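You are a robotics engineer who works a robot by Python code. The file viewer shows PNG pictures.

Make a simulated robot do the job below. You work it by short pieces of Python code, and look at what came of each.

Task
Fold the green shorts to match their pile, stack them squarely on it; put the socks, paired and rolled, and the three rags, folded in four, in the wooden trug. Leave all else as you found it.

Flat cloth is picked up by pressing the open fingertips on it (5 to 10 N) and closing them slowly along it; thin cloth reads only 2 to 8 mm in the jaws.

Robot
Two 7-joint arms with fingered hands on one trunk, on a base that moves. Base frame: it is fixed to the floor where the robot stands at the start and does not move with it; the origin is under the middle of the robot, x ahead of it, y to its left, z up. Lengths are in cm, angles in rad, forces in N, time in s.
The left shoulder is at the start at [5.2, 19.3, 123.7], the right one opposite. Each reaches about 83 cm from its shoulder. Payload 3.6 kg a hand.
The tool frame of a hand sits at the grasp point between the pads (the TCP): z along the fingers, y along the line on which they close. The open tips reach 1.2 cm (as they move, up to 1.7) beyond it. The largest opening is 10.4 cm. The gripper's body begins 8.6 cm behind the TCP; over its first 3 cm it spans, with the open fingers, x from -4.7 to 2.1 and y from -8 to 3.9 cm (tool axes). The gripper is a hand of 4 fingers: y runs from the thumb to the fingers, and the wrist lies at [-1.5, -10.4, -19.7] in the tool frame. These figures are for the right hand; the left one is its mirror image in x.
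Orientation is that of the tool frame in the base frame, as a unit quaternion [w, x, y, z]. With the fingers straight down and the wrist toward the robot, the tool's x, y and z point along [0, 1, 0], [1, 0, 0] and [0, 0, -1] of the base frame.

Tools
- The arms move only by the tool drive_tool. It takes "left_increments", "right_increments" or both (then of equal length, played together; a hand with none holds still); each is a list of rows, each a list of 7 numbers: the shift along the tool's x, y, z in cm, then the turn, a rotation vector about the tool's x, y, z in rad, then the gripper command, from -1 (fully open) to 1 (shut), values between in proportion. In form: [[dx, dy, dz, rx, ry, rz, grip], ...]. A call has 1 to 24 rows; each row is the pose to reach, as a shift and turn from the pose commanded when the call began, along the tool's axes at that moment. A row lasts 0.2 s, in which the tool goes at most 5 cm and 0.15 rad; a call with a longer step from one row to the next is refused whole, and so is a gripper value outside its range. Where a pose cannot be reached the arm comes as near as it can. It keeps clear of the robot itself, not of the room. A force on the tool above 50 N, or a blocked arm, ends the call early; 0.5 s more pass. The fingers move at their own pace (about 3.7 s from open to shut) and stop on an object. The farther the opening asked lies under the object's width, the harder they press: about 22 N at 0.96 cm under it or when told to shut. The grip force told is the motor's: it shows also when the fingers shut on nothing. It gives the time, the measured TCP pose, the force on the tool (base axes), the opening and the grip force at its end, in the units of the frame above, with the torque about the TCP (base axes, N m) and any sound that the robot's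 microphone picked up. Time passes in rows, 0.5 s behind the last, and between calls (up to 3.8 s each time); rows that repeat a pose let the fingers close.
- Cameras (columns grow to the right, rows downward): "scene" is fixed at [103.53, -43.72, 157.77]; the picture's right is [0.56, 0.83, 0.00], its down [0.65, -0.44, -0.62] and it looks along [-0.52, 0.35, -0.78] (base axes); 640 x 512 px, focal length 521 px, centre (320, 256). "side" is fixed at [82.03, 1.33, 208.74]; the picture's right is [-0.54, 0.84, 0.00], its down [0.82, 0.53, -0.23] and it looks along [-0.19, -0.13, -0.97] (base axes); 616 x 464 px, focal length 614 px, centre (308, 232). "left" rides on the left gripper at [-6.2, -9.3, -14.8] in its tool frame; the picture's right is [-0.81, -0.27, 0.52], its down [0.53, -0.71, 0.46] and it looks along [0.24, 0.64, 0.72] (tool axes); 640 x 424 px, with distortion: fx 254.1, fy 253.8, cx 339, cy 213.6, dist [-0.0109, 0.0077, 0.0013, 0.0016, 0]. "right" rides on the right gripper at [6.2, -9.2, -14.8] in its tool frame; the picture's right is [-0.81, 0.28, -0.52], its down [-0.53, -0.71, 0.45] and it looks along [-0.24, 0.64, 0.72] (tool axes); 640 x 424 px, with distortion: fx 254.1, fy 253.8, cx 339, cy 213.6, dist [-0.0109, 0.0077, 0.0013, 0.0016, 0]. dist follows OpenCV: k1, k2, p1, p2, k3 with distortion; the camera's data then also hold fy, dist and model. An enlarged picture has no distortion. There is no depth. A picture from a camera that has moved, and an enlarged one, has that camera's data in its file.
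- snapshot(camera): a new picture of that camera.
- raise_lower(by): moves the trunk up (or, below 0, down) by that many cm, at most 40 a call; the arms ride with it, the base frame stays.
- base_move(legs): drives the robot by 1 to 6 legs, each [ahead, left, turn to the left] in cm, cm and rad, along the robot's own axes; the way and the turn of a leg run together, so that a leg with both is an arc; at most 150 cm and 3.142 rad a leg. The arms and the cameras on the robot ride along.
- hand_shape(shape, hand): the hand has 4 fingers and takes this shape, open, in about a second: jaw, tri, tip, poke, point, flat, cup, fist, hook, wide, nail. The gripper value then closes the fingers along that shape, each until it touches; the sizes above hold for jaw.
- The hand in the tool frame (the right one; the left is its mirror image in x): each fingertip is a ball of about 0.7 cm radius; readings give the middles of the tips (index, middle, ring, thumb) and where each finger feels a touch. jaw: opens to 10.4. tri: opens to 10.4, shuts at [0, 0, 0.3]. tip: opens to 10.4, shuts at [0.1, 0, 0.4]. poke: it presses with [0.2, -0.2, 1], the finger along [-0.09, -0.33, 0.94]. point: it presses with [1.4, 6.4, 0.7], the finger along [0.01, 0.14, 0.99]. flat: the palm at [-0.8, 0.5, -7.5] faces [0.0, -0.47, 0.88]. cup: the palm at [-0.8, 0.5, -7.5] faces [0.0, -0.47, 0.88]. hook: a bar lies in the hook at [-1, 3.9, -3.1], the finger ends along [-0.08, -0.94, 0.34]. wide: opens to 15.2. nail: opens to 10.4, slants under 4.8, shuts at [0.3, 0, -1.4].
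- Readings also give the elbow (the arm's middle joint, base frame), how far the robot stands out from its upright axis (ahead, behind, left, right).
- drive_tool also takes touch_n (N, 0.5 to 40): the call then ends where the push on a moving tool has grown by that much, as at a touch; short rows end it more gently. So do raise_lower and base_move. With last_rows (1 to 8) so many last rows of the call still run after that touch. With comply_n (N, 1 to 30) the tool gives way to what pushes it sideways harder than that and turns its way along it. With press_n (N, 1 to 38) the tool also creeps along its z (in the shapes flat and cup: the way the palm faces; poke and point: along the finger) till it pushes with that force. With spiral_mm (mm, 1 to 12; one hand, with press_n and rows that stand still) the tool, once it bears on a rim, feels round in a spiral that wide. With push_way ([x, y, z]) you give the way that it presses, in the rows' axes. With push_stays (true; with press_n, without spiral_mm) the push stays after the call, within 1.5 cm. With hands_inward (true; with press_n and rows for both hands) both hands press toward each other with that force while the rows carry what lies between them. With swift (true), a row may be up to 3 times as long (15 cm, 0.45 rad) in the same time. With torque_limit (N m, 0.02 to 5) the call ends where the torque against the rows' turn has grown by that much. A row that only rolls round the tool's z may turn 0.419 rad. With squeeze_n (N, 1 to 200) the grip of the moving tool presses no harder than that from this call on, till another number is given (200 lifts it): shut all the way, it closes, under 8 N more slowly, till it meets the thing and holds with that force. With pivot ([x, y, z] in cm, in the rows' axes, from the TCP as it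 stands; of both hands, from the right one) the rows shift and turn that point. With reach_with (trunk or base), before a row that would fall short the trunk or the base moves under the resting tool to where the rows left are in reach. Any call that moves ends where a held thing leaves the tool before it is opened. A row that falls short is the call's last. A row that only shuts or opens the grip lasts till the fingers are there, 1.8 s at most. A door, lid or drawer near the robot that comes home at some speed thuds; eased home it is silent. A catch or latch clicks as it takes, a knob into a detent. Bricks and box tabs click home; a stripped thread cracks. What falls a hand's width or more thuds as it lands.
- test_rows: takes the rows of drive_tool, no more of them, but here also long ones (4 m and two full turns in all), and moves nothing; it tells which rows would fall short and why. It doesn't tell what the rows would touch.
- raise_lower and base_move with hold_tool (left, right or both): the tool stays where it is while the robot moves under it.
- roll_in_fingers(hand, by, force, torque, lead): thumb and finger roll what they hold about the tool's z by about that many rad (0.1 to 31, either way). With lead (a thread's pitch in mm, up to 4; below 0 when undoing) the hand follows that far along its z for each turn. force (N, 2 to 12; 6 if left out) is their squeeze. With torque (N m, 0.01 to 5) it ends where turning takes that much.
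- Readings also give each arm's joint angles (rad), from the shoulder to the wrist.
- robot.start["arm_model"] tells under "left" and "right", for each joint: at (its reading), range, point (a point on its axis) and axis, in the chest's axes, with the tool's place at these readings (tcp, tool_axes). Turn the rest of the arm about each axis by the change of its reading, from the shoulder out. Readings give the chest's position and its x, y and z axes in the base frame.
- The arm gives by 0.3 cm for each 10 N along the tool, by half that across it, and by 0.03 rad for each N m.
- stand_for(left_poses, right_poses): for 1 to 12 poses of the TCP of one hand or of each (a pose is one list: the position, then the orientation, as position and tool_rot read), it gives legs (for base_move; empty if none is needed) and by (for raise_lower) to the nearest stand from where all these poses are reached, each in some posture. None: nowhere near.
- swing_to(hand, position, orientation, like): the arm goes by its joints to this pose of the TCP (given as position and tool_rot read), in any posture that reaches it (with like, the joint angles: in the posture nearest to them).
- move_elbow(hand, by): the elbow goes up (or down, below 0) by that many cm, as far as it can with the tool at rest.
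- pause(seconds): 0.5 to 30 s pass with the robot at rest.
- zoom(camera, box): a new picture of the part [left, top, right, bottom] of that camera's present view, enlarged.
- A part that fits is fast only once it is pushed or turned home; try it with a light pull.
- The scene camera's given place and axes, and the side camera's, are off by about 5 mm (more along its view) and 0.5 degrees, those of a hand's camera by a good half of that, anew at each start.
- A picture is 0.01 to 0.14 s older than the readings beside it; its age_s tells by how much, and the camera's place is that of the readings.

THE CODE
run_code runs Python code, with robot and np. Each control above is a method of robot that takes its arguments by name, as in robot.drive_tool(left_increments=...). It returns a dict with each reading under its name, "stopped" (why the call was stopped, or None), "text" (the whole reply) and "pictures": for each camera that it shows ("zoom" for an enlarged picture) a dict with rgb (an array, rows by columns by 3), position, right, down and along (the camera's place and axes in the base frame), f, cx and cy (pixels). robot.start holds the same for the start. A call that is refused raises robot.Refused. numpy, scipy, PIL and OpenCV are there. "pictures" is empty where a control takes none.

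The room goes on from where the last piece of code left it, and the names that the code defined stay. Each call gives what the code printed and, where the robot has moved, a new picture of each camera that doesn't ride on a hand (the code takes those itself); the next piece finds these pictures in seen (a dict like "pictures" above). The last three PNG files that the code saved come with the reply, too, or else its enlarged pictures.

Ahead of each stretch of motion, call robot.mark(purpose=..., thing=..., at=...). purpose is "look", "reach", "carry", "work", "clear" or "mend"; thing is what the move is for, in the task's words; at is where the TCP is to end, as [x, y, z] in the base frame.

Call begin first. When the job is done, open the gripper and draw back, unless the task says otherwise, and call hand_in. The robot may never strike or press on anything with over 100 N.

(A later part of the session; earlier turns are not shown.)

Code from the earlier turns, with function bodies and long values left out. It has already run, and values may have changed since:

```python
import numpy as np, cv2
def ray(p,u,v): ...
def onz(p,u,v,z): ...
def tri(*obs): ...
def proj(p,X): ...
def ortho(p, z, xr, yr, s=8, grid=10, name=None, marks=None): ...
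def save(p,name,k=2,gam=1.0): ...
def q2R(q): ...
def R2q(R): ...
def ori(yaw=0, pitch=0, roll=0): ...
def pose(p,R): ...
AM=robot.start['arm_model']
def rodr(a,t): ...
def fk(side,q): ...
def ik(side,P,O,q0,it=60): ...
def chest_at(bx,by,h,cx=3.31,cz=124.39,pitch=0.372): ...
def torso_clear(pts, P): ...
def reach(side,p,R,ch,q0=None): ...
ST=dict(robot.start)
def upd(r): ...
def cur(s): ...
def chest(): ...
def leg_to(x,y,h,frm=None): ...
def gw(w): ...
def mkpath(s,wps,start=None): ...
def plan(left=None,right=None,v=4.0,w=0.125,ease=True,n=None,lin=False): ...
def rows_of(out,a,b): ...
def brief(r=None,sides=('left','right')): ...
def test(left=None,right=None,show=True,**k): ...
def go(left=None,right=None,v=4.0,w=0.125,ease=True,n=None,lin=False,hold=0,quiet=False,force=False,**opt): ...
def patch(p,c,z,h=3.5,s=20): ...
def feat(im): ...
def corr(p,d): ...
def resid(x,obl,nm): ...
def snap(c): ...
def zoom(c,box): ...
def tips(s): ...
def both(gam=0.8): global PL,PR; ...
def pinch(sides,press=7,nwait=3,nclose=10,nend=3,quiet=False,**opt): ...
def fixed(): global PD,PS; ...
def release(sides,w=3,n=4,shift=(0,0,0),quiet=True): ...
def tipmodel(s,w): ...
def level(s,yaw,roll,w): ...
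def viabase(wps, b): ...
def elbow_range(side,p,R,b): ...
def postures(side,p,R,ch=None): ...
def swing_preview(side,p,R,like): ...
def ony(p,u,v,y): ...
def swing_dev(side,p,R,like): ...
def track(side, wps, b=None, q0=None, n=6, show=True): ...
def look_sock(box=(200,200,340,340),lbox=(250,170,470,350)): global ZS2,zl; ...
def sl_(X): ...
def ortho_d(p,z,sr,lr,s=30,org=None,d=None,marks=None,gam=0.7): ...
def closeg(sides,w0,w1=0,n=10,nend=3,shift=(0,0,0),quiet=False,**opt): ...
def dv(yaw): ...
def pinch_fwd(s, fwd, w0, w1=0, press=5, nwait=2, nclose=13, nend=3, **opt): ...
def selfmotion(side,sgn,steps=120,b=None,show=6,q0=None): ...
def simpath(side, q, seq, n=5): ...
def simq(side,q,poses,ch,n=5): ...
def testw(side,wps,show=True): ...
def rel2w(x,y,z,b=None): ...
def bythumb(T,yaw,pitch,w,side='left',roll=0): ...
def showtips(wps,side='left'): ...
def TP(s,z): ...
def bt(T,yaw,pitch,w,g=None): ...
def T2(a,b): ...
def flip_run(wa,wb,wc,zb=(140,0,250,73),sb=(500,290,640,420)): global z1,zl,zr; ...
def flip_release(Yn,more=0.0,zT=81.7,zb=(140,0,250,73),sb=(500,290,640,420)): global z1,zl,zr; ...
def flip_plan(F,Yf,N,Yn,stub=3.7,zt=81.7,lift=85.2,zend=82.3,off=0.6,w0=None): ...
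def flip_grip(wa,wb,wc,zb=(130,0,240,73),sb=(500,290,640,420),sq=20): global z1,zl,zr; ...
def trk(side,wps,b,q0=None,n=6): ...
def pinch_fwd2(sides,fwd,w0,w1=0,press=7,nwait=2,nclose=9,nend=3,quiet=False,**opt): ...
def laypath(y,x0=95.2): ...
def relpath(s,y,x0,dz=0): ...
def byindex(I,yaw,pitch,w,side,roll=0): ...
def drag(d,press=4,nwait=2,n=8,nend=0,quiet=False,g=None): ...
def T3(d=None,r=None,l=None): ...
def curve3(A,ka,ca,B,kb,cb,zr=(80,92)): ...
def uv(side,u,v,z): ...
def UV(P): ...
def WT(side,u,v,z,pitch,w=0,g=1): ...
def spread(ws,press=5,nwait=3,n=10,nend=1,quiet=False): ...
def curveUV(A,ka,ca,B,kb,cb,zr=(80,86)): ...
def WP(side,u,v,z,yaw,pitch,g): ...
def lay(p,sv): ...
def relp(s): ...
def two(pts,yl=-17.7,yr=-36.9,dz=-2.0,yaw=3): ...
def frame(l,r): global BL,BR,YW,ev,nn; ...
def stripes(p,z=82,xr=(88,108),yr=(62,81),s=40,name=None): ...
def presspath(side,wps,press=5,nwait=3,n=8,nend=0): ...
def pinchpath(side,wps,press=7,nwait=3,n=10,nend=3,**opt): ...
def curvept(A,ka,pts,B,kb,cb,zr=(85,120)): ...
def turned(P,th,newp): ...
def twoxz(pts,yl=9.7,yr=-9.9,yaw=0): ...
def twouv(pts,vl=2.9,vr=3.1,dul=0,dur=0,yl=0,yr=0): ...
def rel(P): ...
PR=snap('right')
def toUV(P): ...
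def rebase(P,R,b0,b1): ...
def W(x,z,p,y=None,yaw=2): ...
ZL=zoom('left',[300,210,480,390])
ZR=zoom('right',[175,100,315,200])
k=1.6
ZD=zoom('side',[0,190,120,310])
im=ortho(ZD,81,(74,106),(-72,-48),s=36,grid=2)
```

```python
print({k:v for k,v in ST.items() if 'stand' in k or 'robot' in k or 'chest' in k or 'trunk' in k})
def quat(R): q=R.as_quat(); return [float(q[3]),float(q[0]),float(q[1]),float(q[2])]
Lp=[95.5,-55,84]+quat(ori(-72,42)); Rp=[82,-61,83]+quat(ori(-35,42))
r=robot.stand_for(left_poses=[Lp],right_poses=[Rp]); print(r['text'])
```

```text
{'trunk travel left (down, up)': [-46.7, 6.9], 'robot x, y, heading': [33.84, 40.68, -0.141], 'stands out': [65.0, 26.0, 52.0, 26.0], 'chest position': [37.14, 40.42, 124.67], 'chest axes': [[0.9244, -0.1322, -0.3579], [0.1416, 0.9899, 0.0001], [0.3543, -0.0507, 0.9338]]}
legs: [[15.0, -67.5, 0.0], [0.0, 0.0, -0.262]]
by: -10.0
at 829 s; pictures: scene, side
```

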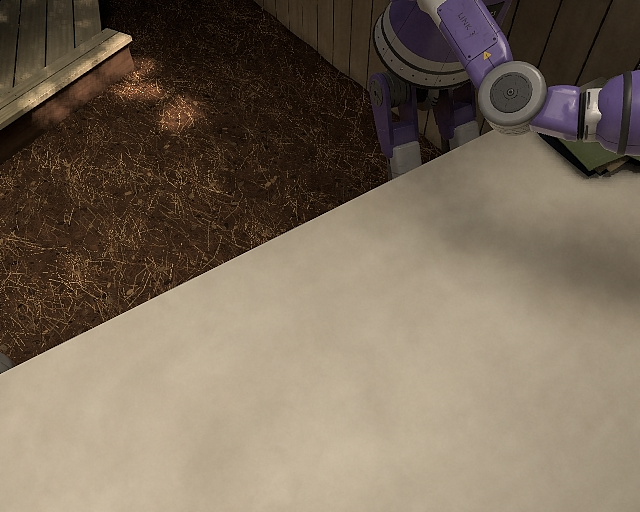

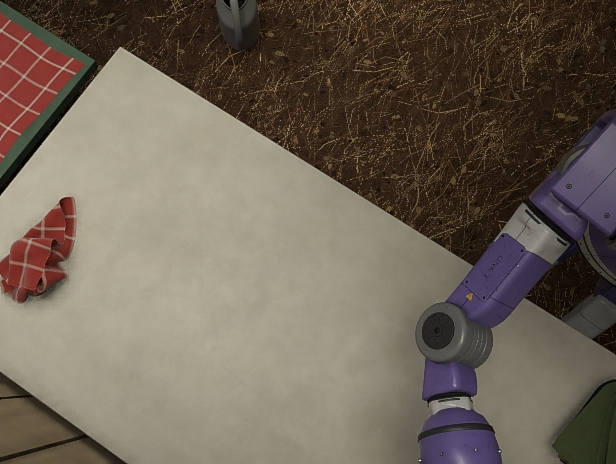

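```python
a=PS['rgb'][0:260,200:420]; save(a,'a.png',4,0.6)
a=PD['rgb'][40:300,360:616]; save(a,'b.png',4,0.6)
def reach(side,tgt,b,q0):
    cp,C=chest_at(*b); lo,hi=np.array(AM[side]['range']).T
    out,q=trk(side,tgt,b,q0=q0)
    _,_,pts,_=fk(side,q); return out[-1],q.round(2),(C@pts[3]+cp).round(0)
for b in [(33,-40,-0.3),(33,-45,-0.45),(32,-45,-0.6),(32,-35,-0.6),(32,-35,-0.8),(31,-45,-0.8),(34,-48,-0.35)]:
    print(b)
    for pit in (30,45):
        print('  L',pit,reach('left',[(np.array([95.5,-55,84]),ori(-72,pit))],b,ST['left_joint angles']))
    print('  R',reach('right',[(np.array([82,-61,83]),ori(-35,42))],b,[0.8,0.5,-0.5,1.6,0.5,-1,0]))
```

```text
(33, -40, -0.3)
  L 30 ((np.float64(0.0), np.float64(0.78)), array([ 1.19,  0.38, -0.96,  0.9 ,  2.06, -0.57, -1.38]), array([ 68., -21., 104.]))
  L 45 ((np.float64(0.0), np.float64(0.49)), array([ 1.5 ,  0.36, -2.07,  0.72,  0.93,  0.78,  0.61]), array([ 72., -23., 110.]))
  R ((np.float64(0.0), np.float64(0.14)), array([ 0.29, -0.27, -0.32,  1.56, -1.53, -0.65,  1.32]), array([ 35., -51.,  94.]))
(33, -45, -0.45)
  L 30 ((np.float64(0.0), np.float64(0.71)), array([ 1.  ,  0.71, -0.85,  1.17,  2.15, -0.52, -1.37]), array([ 69., -20., 105.]))
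  L 45 ((np.float64(0.0), np.float64(0.65)), array([ 1.44,  0.74, -1.92,  1.  ,  0.87,  0.77,  0.5 ]), array([ 73., -22., 111.]))
  R ((np.float64(0.0), np.float64(0.06)), array([ 0.33, -0.34, -0.54,  1.38, -1.64, -0.74,  1.42]), array([ 36., -55.,  95.]))
(32, -45, -0.6)
  L 30 ((np.float64(0.0), np.float64(0.62)), array([ 0.83,  0.87, -0.69,  1.25,  2.24, -0.49, -1.41]), array([ 69., -20., 105.]))
  L 45 ((np.float64(0.0), np.float64(0.78)), array([ 1.23,  0.94, -1.6 ,  1.08,  0.72,  0.72,  0.54]), array([ 73., -21., 110.]))
  R ((np.float64(0.0), np.float64(0.04)), array([ 0.43, -0.36, -0.7 ,  1.22, -1.6 , -0.77,  1.46]), array([ 36., -55.,  95.]))
(32, -35, -0.6)
  L 30 ((np.float64(0.0), np.float64(0.83)), array([ 1.02,  0.67, -0.84,  1.12,  2.03, -0.41, -1.22]), array([ 71., -17., 104.]))
  L 45 ((np.float64(0.0), np.float64(0.82)), array([ 1.22,  0.72, -1.44,  0.97,  0.59,  0.56,  0.58]), array([ 73., -18., 107.]))
  R ((np.float64(0.0), np.float64(0.04)), array([ 0.42, -0.36, -0.37,  1.33, -1.55, -0.46,  1.3 ]), array([ 36., -46.,  95.]))
(32, -35, -0.8)
  L 30 ((np.float64(0.0), np.float64(0.82)), array([ 1.38,  1.06, -1.69,  1.3 ,  0.92,  0.3 ,  0.44]), array([ 78., -18., 114.]))
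  L 45 ((np.float64(0.0), np.float64(0.78)), array([ 0.75,  0.89, -0.76,  1.16,  0.18,  0.47,  0.77]), array([ 73., -16., 105.]))
  R ((np.float64(0.0), np.float64(0.04)), array([ 0.53, -0.36, -0.63,  1.15, -1.51, -0.52,  1.39]), array([ 36., -48.,  96.]))
(31, -45, -0.8)
  L 30 ((np.float64(0.0), np.float64(0.67)), array([ 1.44,  1.24, -1.89,  1.33,  0.87,  0.5 ,  0.52]), array([ 76., -23., 117.]))
  L 45 ((np.float64(0.0), np.float64(0.74)), array([ 0.63,  1.09, -0.83,  1.16,  0.42,  0.69,  0.67]), array([ 72., -21., 108.]))
  R ((np.float64(0.0), np.float64(0.04)), array([ 0.69, -0.36, -1.16,  0.99, -1.27, -0.96,  1.59]), array([ 37., -60.,  97.]))
(34, -48, -0.35)
  L 30 ((np.float64(0.0), np.float64(0.72)), array([ 1.04,  0.66, -0.89,  1.14,  2.15, -0.58, -1.4 ]), array([ 68., -21., 104.]))
  L 45 ((np.float64(0.0), np.float64(0.48)), array([ 1.52,  0.65, -2.09,  0.97,  0.94,  0.84,  0.51]), array([ 73., -24., 111.]))
  R ((np.float64(0.0), np.float64(0.09)), array([ 0.29, -0.31, -0.56,  1.44, -1.65, -0.84,  1.44]), array([ 36., -57.,  94.]))
at 829 s; pictures: a.png, b.png
```

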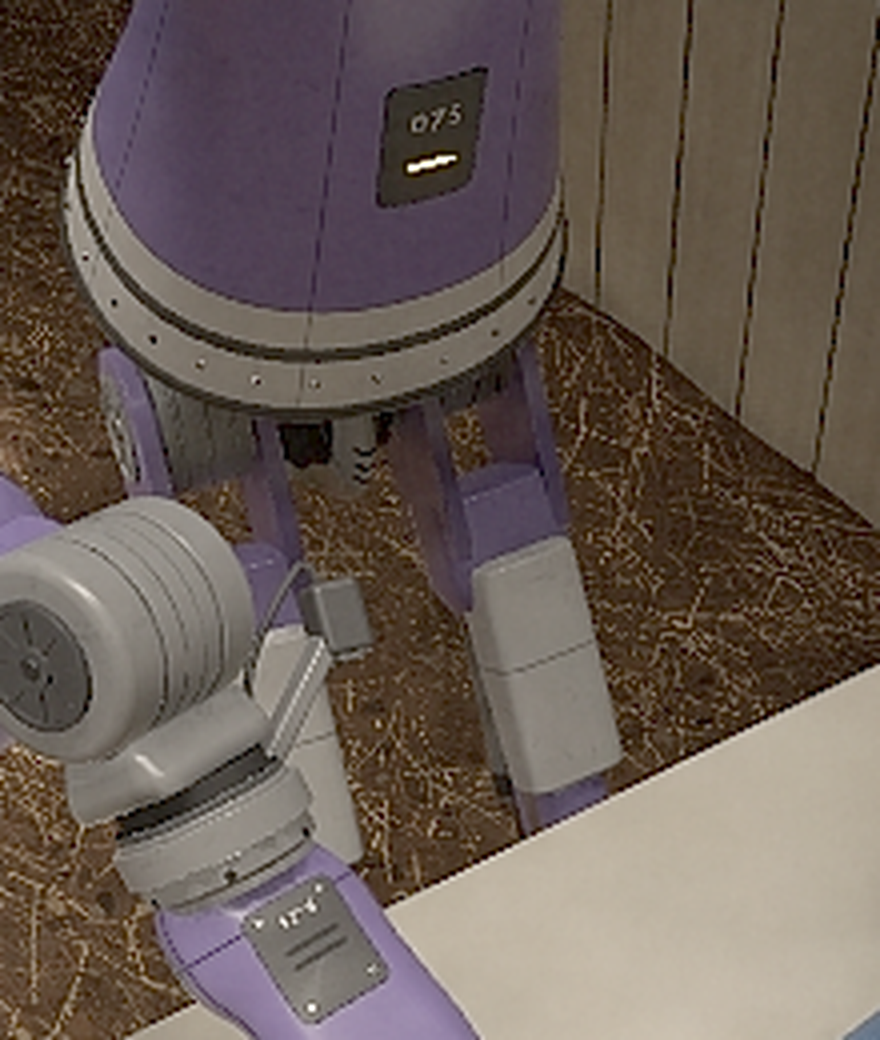

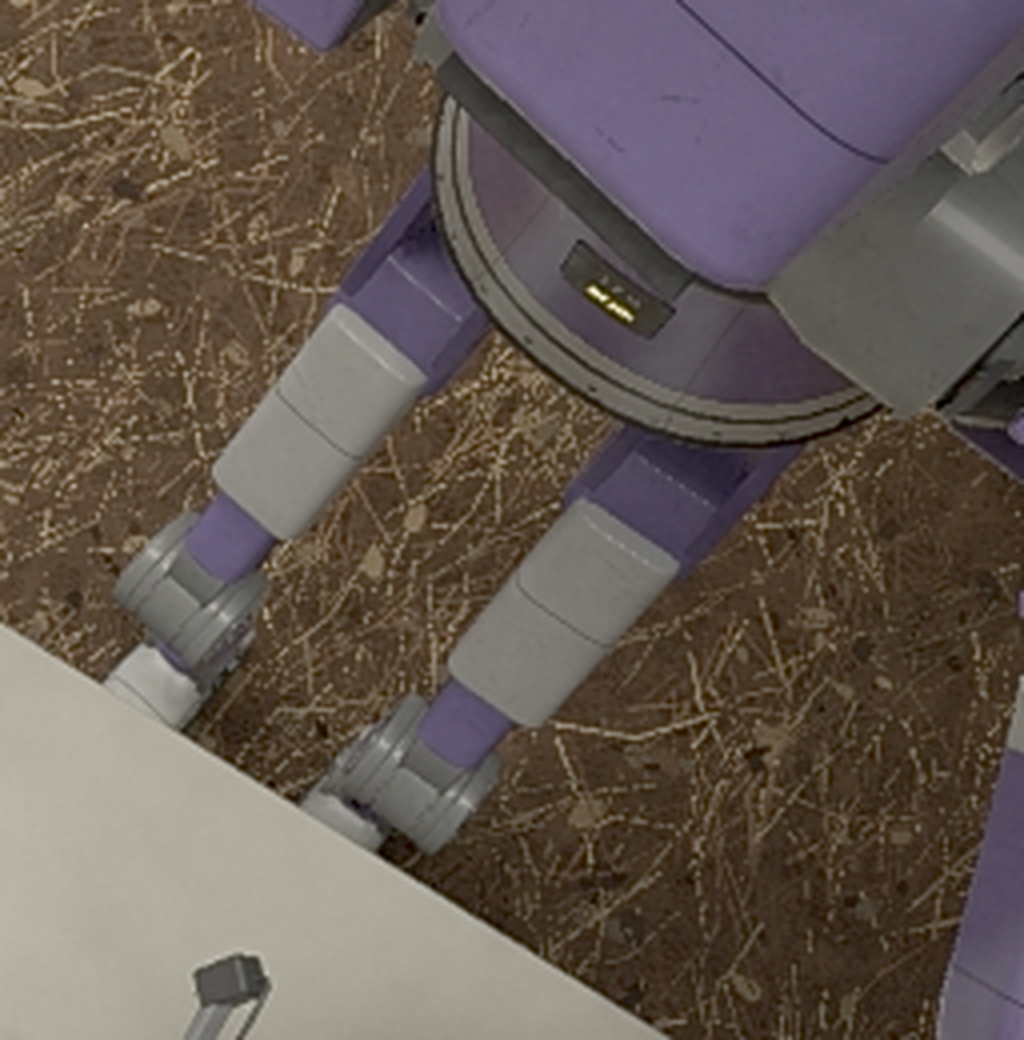

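```python
robot.mark(purpose='reach',thing='red rag',at=[96,-25,100])
r=upd(robot.base_move(legs=[leg_to(32.6,-41,-0.3)])); brief(r,('left','right')); print(r['stopped'])
both()
```

```text
>> stops so far: 1
left [ 95.67 -27.47 100.07] z [-0.14  0.02 -0.99] y [ 0.98 -0.15 -0.14] F [-0.1, 0.6, 0.0] w 4.03 ff 0.0 elb [66.6, -5.8, 119.2]
right [ 92.27 -49.48  98.68] z [ 0.06  0.06 -1.  ] y [0.69 0.72 0.09] F [0.1, -0.2, -0.2] w 3.89 ff 0.0 elb [59.1, -70.6, 110.8]
t 836.0 base [32.76, -43.01, -0.299] chest [35.61, -43.95, 124.67] pitch 0.366 [-46.7, 7.0]
None
at 836 s; pictures: scene, side, a.png, b.png
```

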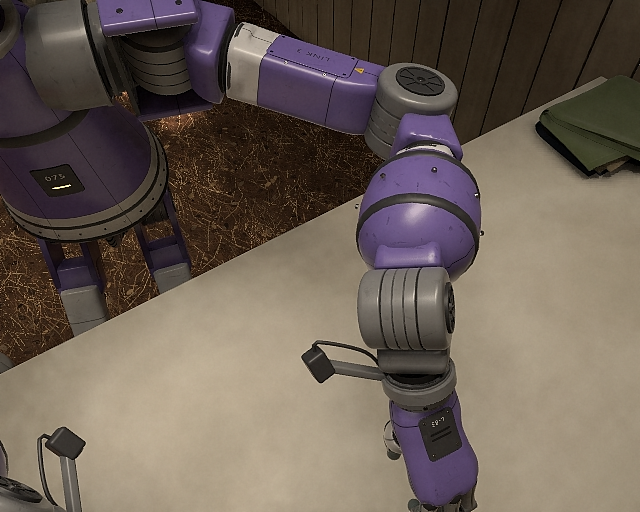

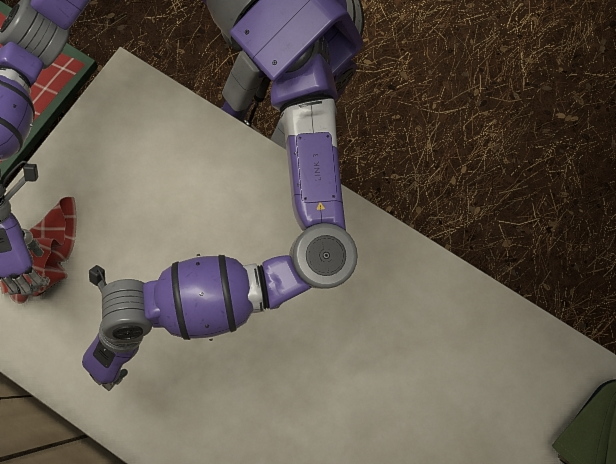

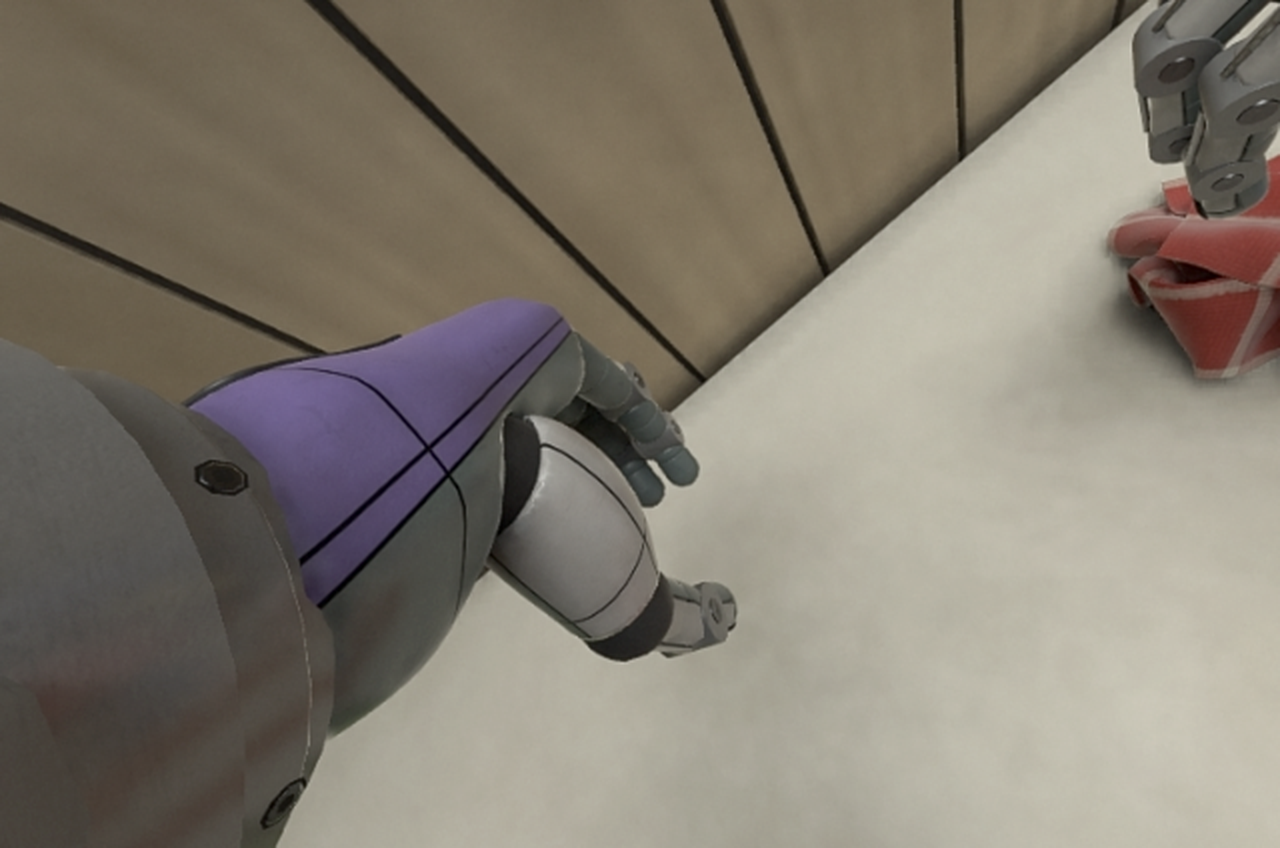

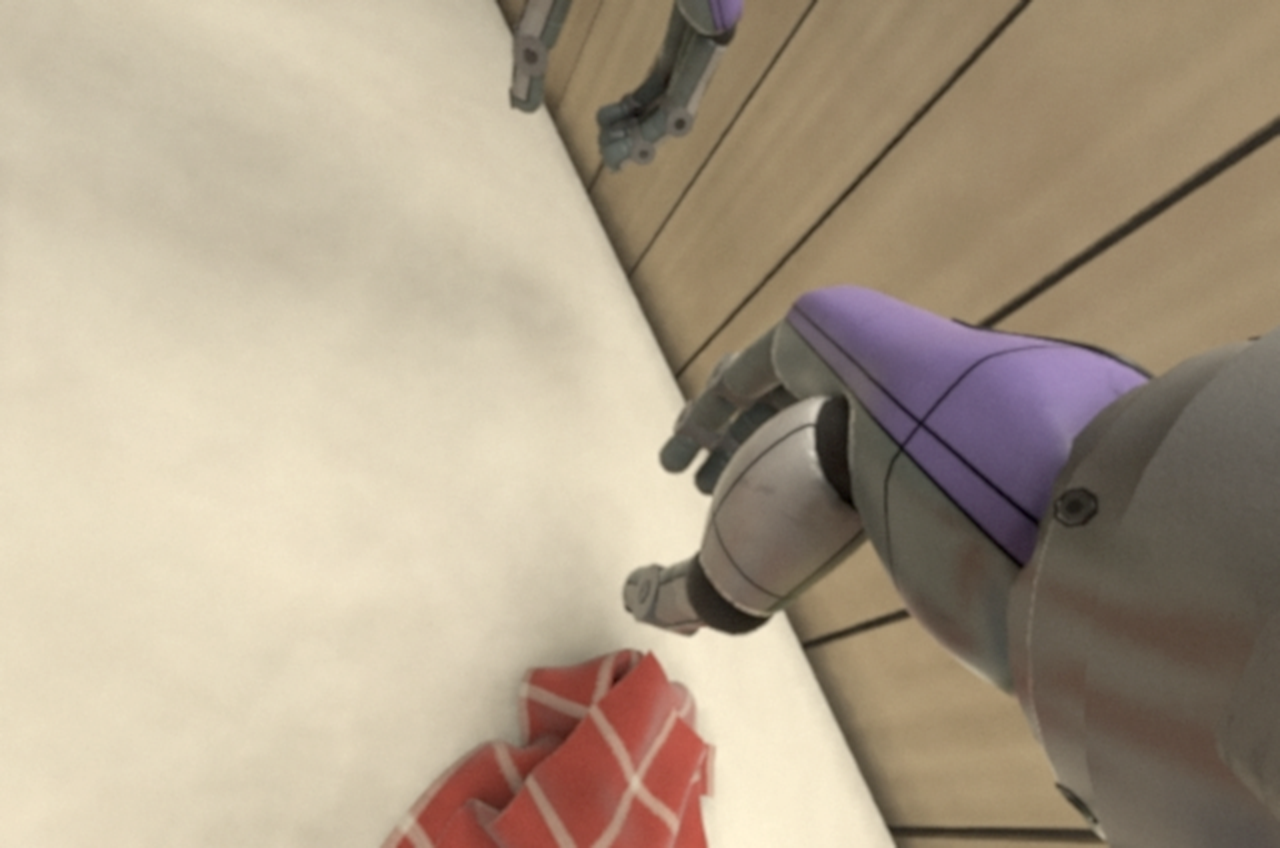

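```python
ZR=zoom('right',[180,305,370,424]); save(ZR,'a.png',1.6,0.7)
ZL=zoom('left',[540,70,640,200]); save(ZL,'b.png',1.6,0.7)
print(ZR['rgb'].shape,ZL['rgb'].shape)
for nm,a,b in [('c2',(271,779),(650,652)),('s5 edge',(340,617),(594,708)),('s4 edge',(391,458),(529,780)),('cross5',(192,581),(634,782))]:
    print(nm,tri((ZD,a[0]/2,a[1]/2),(PR,b[0]/2,b[1]/2)))
```

```text
(422, 640, 3) (422, 640, 3)
c2 (array([ 98.14, -53.5 ,  84.66]), [0.16, 0.16])
s5 edge (array([ 93.84, -54.85,  84.27]), [0.17, 0.17])
s4 edge (array([ 89.7 , -56.4 ,  84.14]), [0.1, 0.1])
cross5 (array([ 95.27, -59.18,  83.24]), [0.09, 0.09])
at 836 s; pictures: a.png, b.png
```

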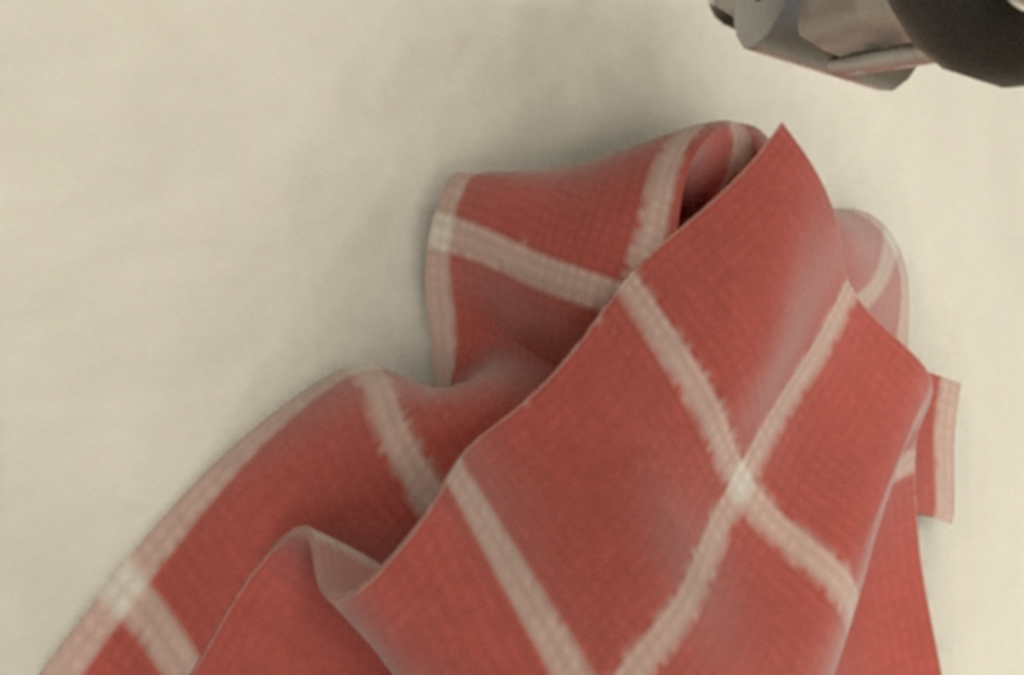

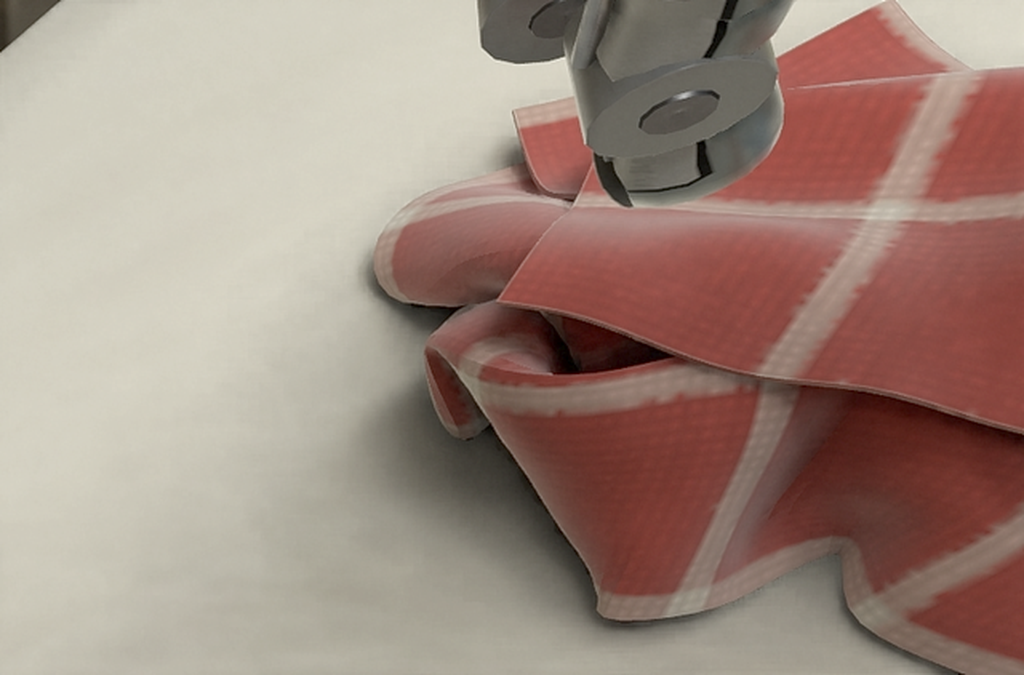

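```python
L=[(np.array([96,-38,97.]),ori(-40,15),gw(3.6)),(np.array([94.5,-49.8,91.]),ori(-72,42),gw(3.6))]
R=[(np.array([84,-55,97.]),ori(5,22),gw(3.6)),(np.array([76,-56.5,91.]),ori(-32,40),gw(3.6))]
print(test(L,R))
track('left',L+[(np.array([96,-55.9,84.6]),ori(-72,45))]); track('right',R+[(np.array([82,-61,83.]),ori(-32,42))]);
```

```text
N 14 | every row is in reach
True
[ 96. -38.  97.] err 0.0 [ 1.42  1.06 -1.22  1.72  1.01 -0.63  0.39] elb [ 66.  -6. 116.] marg 0.79
[ 94. -50.  91.] err 0.0 [ 1.    0.62 -0.73  1.19  2.26 -0.66 -1.51] elb [ 65. -15. 104.] marg 0.61
[ 96. -56.  85.] err 0.0 [ 1.08  0.29 -0.63  0.67  2.31 -0.82 -1.88] elb [ 66. -26. 103.] marg 0.55
[ 84. -55.  97.] err 0.0 [ 0.95  0.31 -0.86  1.98  0.1  -1.23  0.65] elb [ 47. -75. 100.] marg 0.53
[ 76. -56.  91.] err 0.0 [ 0.54  0.15 -1.05  1.92 -1.06 -1.46  1.23] elb [ 38. -67.  93.] marg 0.55
[ 82. -61.  83.] err 0.0 [ 0.64  0.16 -1.    1.53 -1.06 -1.23  1.54] elb [ 40. -68.  94.] marg 0.56
at 836 s; pictures: scene, side
```

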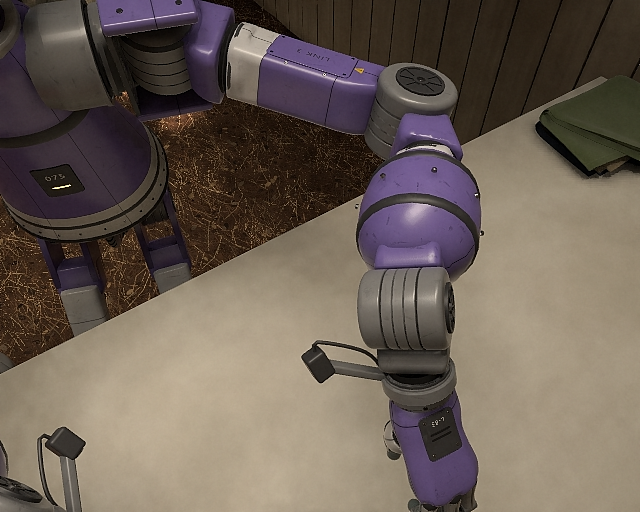

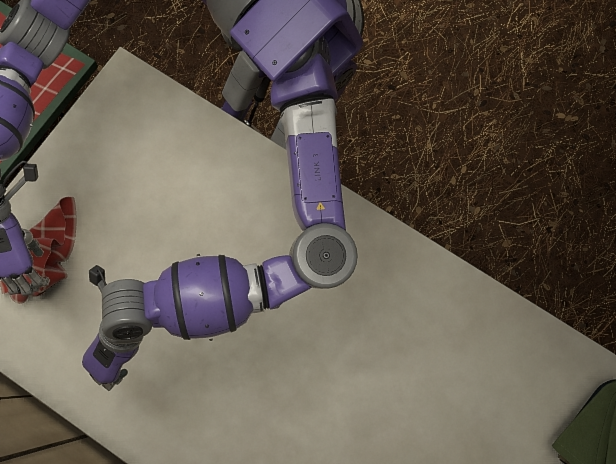

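```python
robot.mark(purpose='reach',thing='red rag',at=[94.5,-49.8,91])
go(L,R,v=3.5,w=0.11)
both()
print(ST['left_joint angles'],ST['right_joint angles'])
```

```text
>> left joints allow a turn about the tool's z of: [1.222, -1.047]
>> right joints allow a turn about the tool's z of: [0.873, -5.76]
>> stops so far: 1
left [ 94.52 -49.74  90.97] z [ 0.21 -0.64 -0.74] y [ 0.23 -0.71  0.67] F [0.3, 0.7, -0.5] w 3.65 ff 0.1 elb [64.6, -15.4, 103.7]
right [ 75.97 -56.46  91.05] z [ 0.55 -0.34 -0.76] y [ 0.65 -0.4   0.65] F [0.1, 0.2, 0.1] w 3.58 ff 0.0 elb [37.3, -66.5, 93.3]
t 839.7 base [32.77, -42.99, -0.299] chest [35.67, -43.9, 124.62] pitch 0.367 [-46.7, 7.0]
[0.995, 0.614, -0.705, 1.196, 2.229, -0.667, -1.501] [0.524, 0.14, -1.031, 1.927, -1.073, -1.435, 1.215]
at 840 s; pictures: scene, side, a.png, b.png
```

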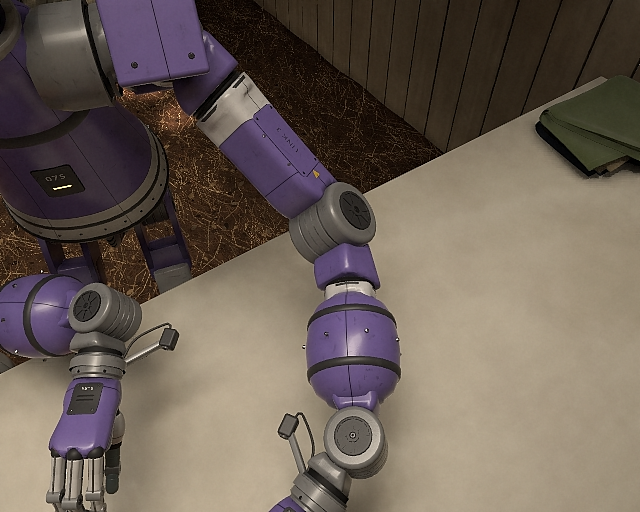

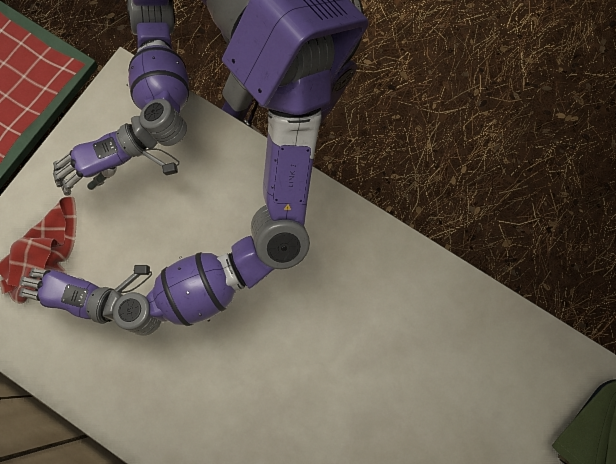

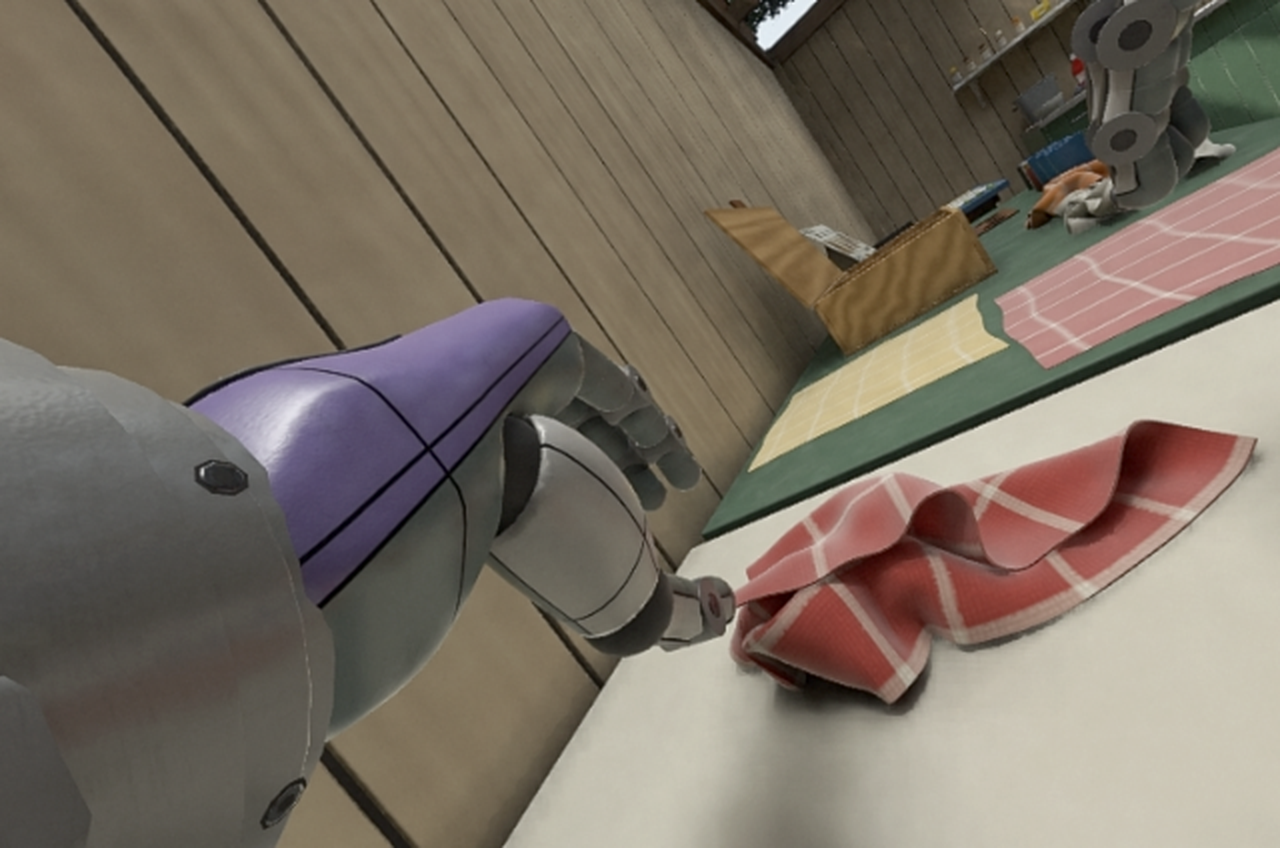

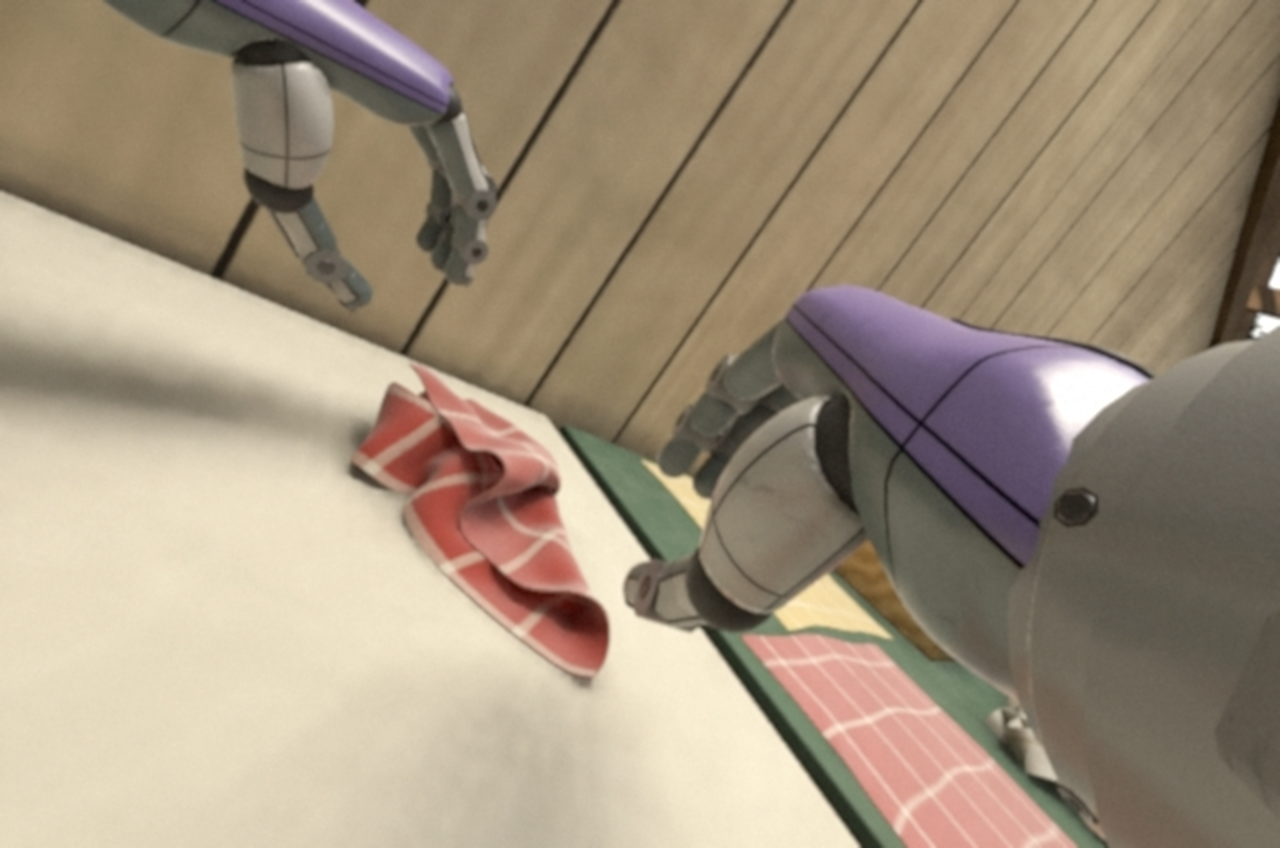

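```python
ZR=zoom('right',[215,265,335,345]); save(ZR,'a.png',1.6,0.8)
ZL=zoom('left',[500,185,640,285]); save(ZL,'b.png',1.6,0.7)
ZL2=zoom('left',[350,250,490,365]); save(ZL2,'c.png',1.6,0.7)
ZR2=zoom('right',[160,170,280,260])
```

```text
at 840 s; pictures: a.png, b.png, c.png
```

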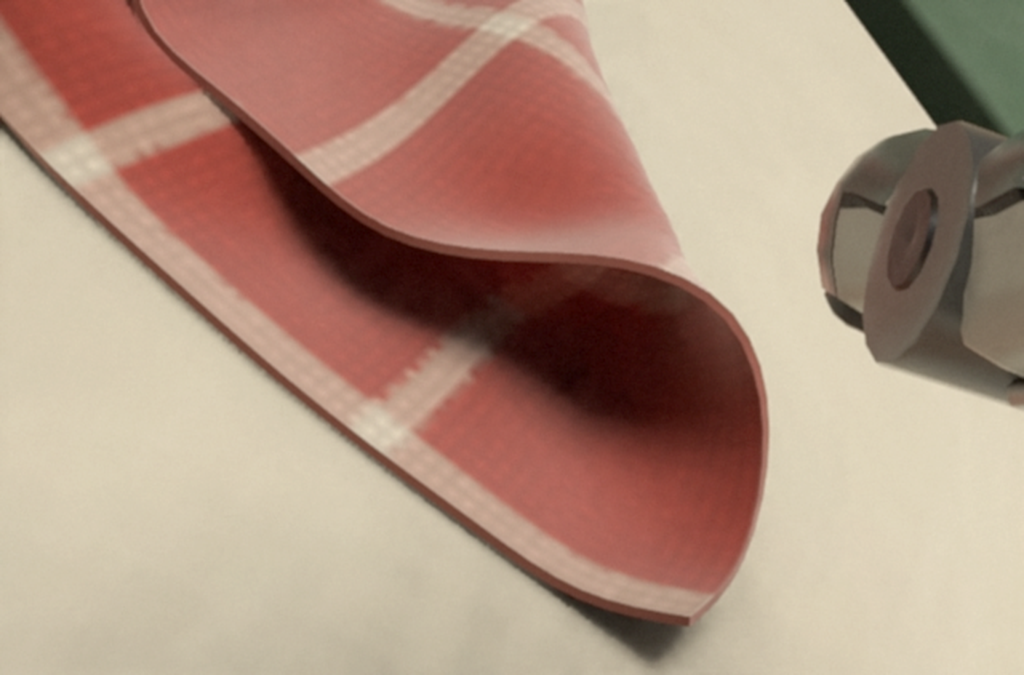

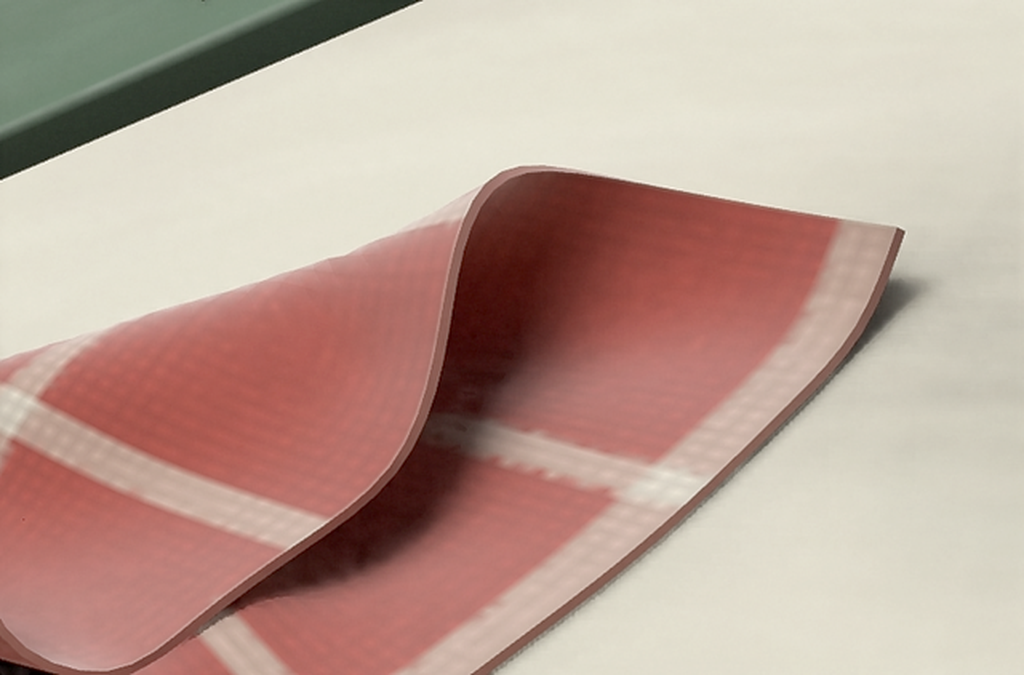

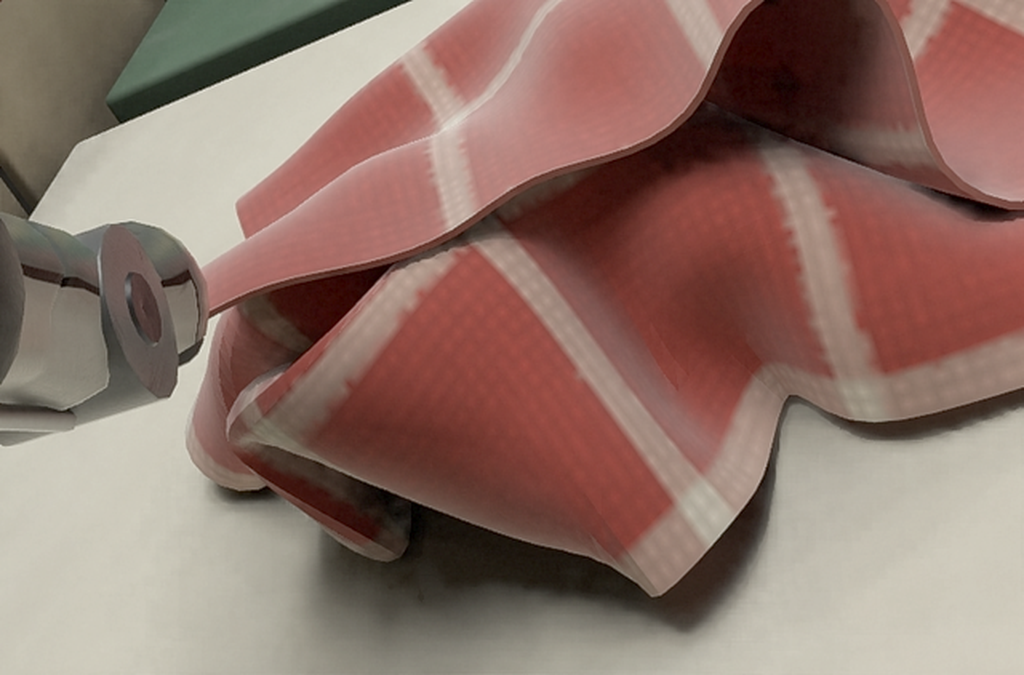

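```python
k=1.6
for nm,a,b in [('c1',(902,232),(693,620)),('s1 edge',(465,210),(688,280)),('s2 edge',(305,538),(315,175)),('hem x1',(700,497),(372,440)),('cross',(5,410),(500,25))]:
    print(nm,tri((ZL,a[0]/k,a[1]/k),(ZR,b[0]/k,b[1]/k)))
cR=[(693,620),(725,585),(750,530),(765,450),(762,390),(748,345),(720,305),(688,280),(640,266),(580,258),(520,257),(460,251),(400,236),(350,208),(315,175),(250,125)]
E1=curvept(ZL,k,[(902,230),(838,218),(760,205),(680,190),(600,177),(540,169),(500,178),(465,215),(448,300),(435,375),(405,450),(360,500),(305,538)],ZR,k,cR,zr=(80,88))
print(np.cumsum(np.linalg.norm(np.diff(E1,axis=0),axis=1)).round(1))
save(ZR2,'a.png',1.6,0.7)
```

```text
c1 (array([ 77.91, -61.12,  80.68]), [0.09, 0.09])
s1 edge (array([ 81.29, -61.47,  82.64]), [0.09, 0.09])
s2 edge (array([ 84.57, -58.23,  80.95]), [0.06, 0.06])
hem x1 (array([ 81.07, -58.3 ,  80.05]), [0.1, 0.1])
cross (array([ 87.12, -61.58,  82.04]), [0.01, 0.01])
[ 79.61 -53.29  85.29] 1.3
[ 78.2  -61.62  80.71] 0.4
[ 78.65 -62.16  80.89] 0.7
[ 79.97 -57.64  83.9 ] 0.5
[ 79.77 -62.72  81.68] 0.3
[ 80.28 -62.53  82.18] 0.5
[ 80.68 -62.6   82.22] 0.3
[ 81.1  -63.74  81.3 ] 0.2
[ 81.99 -60.01  82.26] 0.2
[ 82.53 -59.34  81.76] 0.6
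[ 83.2  -58.51  81.44] 0.1
[ 83.85 -57.38  81.71] 0.6
[ 84.53 -57.45  81.4 ] 0.2
[ 9.6 10.3 15.9 21.5 22.2 22.6 24.1 28.1 29.1 30.2 31.5 32.3]
at 840 s; pictures: a.png
```

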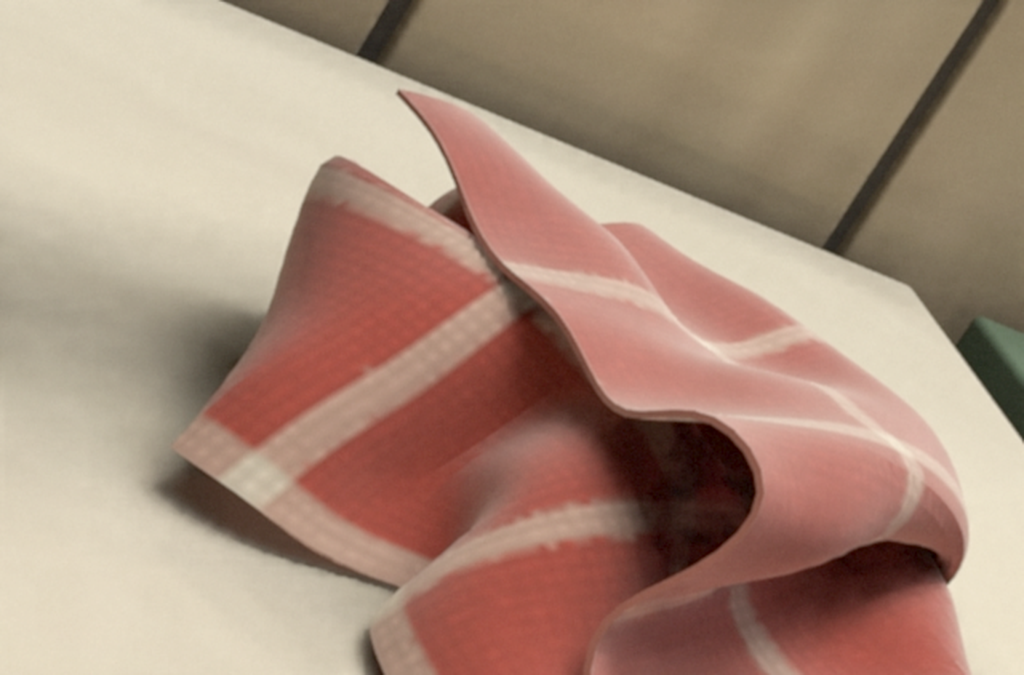

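```python
k=1.6
for nm,a,b in [('ridge apex',(235,430),(325,163)),('s5 edge',(462,230),(503,268)),('hem pt',(655,595),(177,447))]:
    print(nm,tri((ZL2,a[0]/k,a[1]/k),(ZR2,b[0]/k,b[1]/k)))
print('c2',tri((ZD,271/2,779/2),(ZR2,400/k,92/k)))
E2=curvept(ZL2,k,[(215,312),(260,292),(320,277),(390,263),(440,243)],ZR2,k,[(400,92),(425,120),(445,160),(460,200),(480,240),(503,268),(560,325)],zr=(82,87))
E3=curvept(ZL2,k,[(255,400),(300,360),(345,315),(390,270)],ZR2,k,[(325,163),(345,166),(390,188),(435,212),(475,238)],zr=(82,87))
for yaw,pit,rol in [(-85,8,15),(-95,8,15),(-105,8,15),(-80,12,20)]:
    w=[(np.array([78.5,-60,87.]),ori((yaw-32)/2-10,22,rol*0.7),gw(3.3)),(np.array([80.7,-62.7,81.6]),ori(yaw,pit,rol),gw(3.3))]
    print(yaw,test(None,w,show=False)); track('right',w)
```

```text
ridge apex (array([ 98.25, -52.98,  83.48]), [0.08, 0.08])
s5 edge (array([ 93.72, -54.58,  84.59]), [0.08, 0.08])
hem pt (array([ 92.77, -51.47,  80.6 ]), [0.09, 0.09])
c2 (array([ 97.93, -53.21,  85.3 ]), [0.13, 0.13])
[ 98.43 -54.51  84.52] 0.2
[ 97.28 -54.32  84.72] 0.2
[ 96.23 -54.43  84.58] 0.2
[ 95.61 -55.4   83.85] 2.2
[ 94.31 -54.84  84.26] 6.7
[ 97.51 -52.88  83.87] 0.1
[ 96.29 -52.8   84.36] 0.2
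[ 95.41 -53.18  84.62] 0.1
[ 94.59 -53.63  84.82] 0.1
-85 True
[ 78. -60.  87.] err 0.0 [ 0.59 -0.16 -0.74  1.61 -1.01 -1.66  1.46] elb [ 42. -59.  95.] marg 0.24
[ 81. -63.  82.] err 0.0 [ 0.66 -0.25 -0.51  1.38 -0.88 -1.61  1.7 ] elb [ 45. -58.  96.] marg 0.16
-95 True
[ 78. -60.  87.] err 0.0 [ 0.61 -0.21 -0.72  1.55 -1.06 -1.71  1.51] elb [ 43. -58.  95.] marg 0.19
[ 81. -63.  82.] err 0.0 [ 0.73 -0.32 -0.45  1.25 -0.94 -1.68  1.84] elb [ 47. -56.  97.] marg 0.08
-105 True
[ 78. -60.  87.] err 0.0 [ 0.63 -0.26 -0.69  1.47 -1.09 -1.75  1.56] elb [ 44. -56.  96.] marg 0.14
[ 81. -63.  82.] err 0.0 [ 0.82 -0.36 -0.43  1.09 -0.93 -1.78  2.01] elb [ 50. -56.  99.] marg 0.04
-80 True
[ 78. -60.  87.] err 0.0 [ 0.56 -0.1  -0.76  1.69 -0.97 -1.6   1.47] elb [ 41. -60.  94.] marg 0.3
[ 81. -63.  82.] err 0.0 [ 0.6  -0.16 -0.59  1.47 -0.89 -1.51  1.73] elb [ 43. -59.  95.] marg 0.24
at 840 s; pictures: scene, side
```

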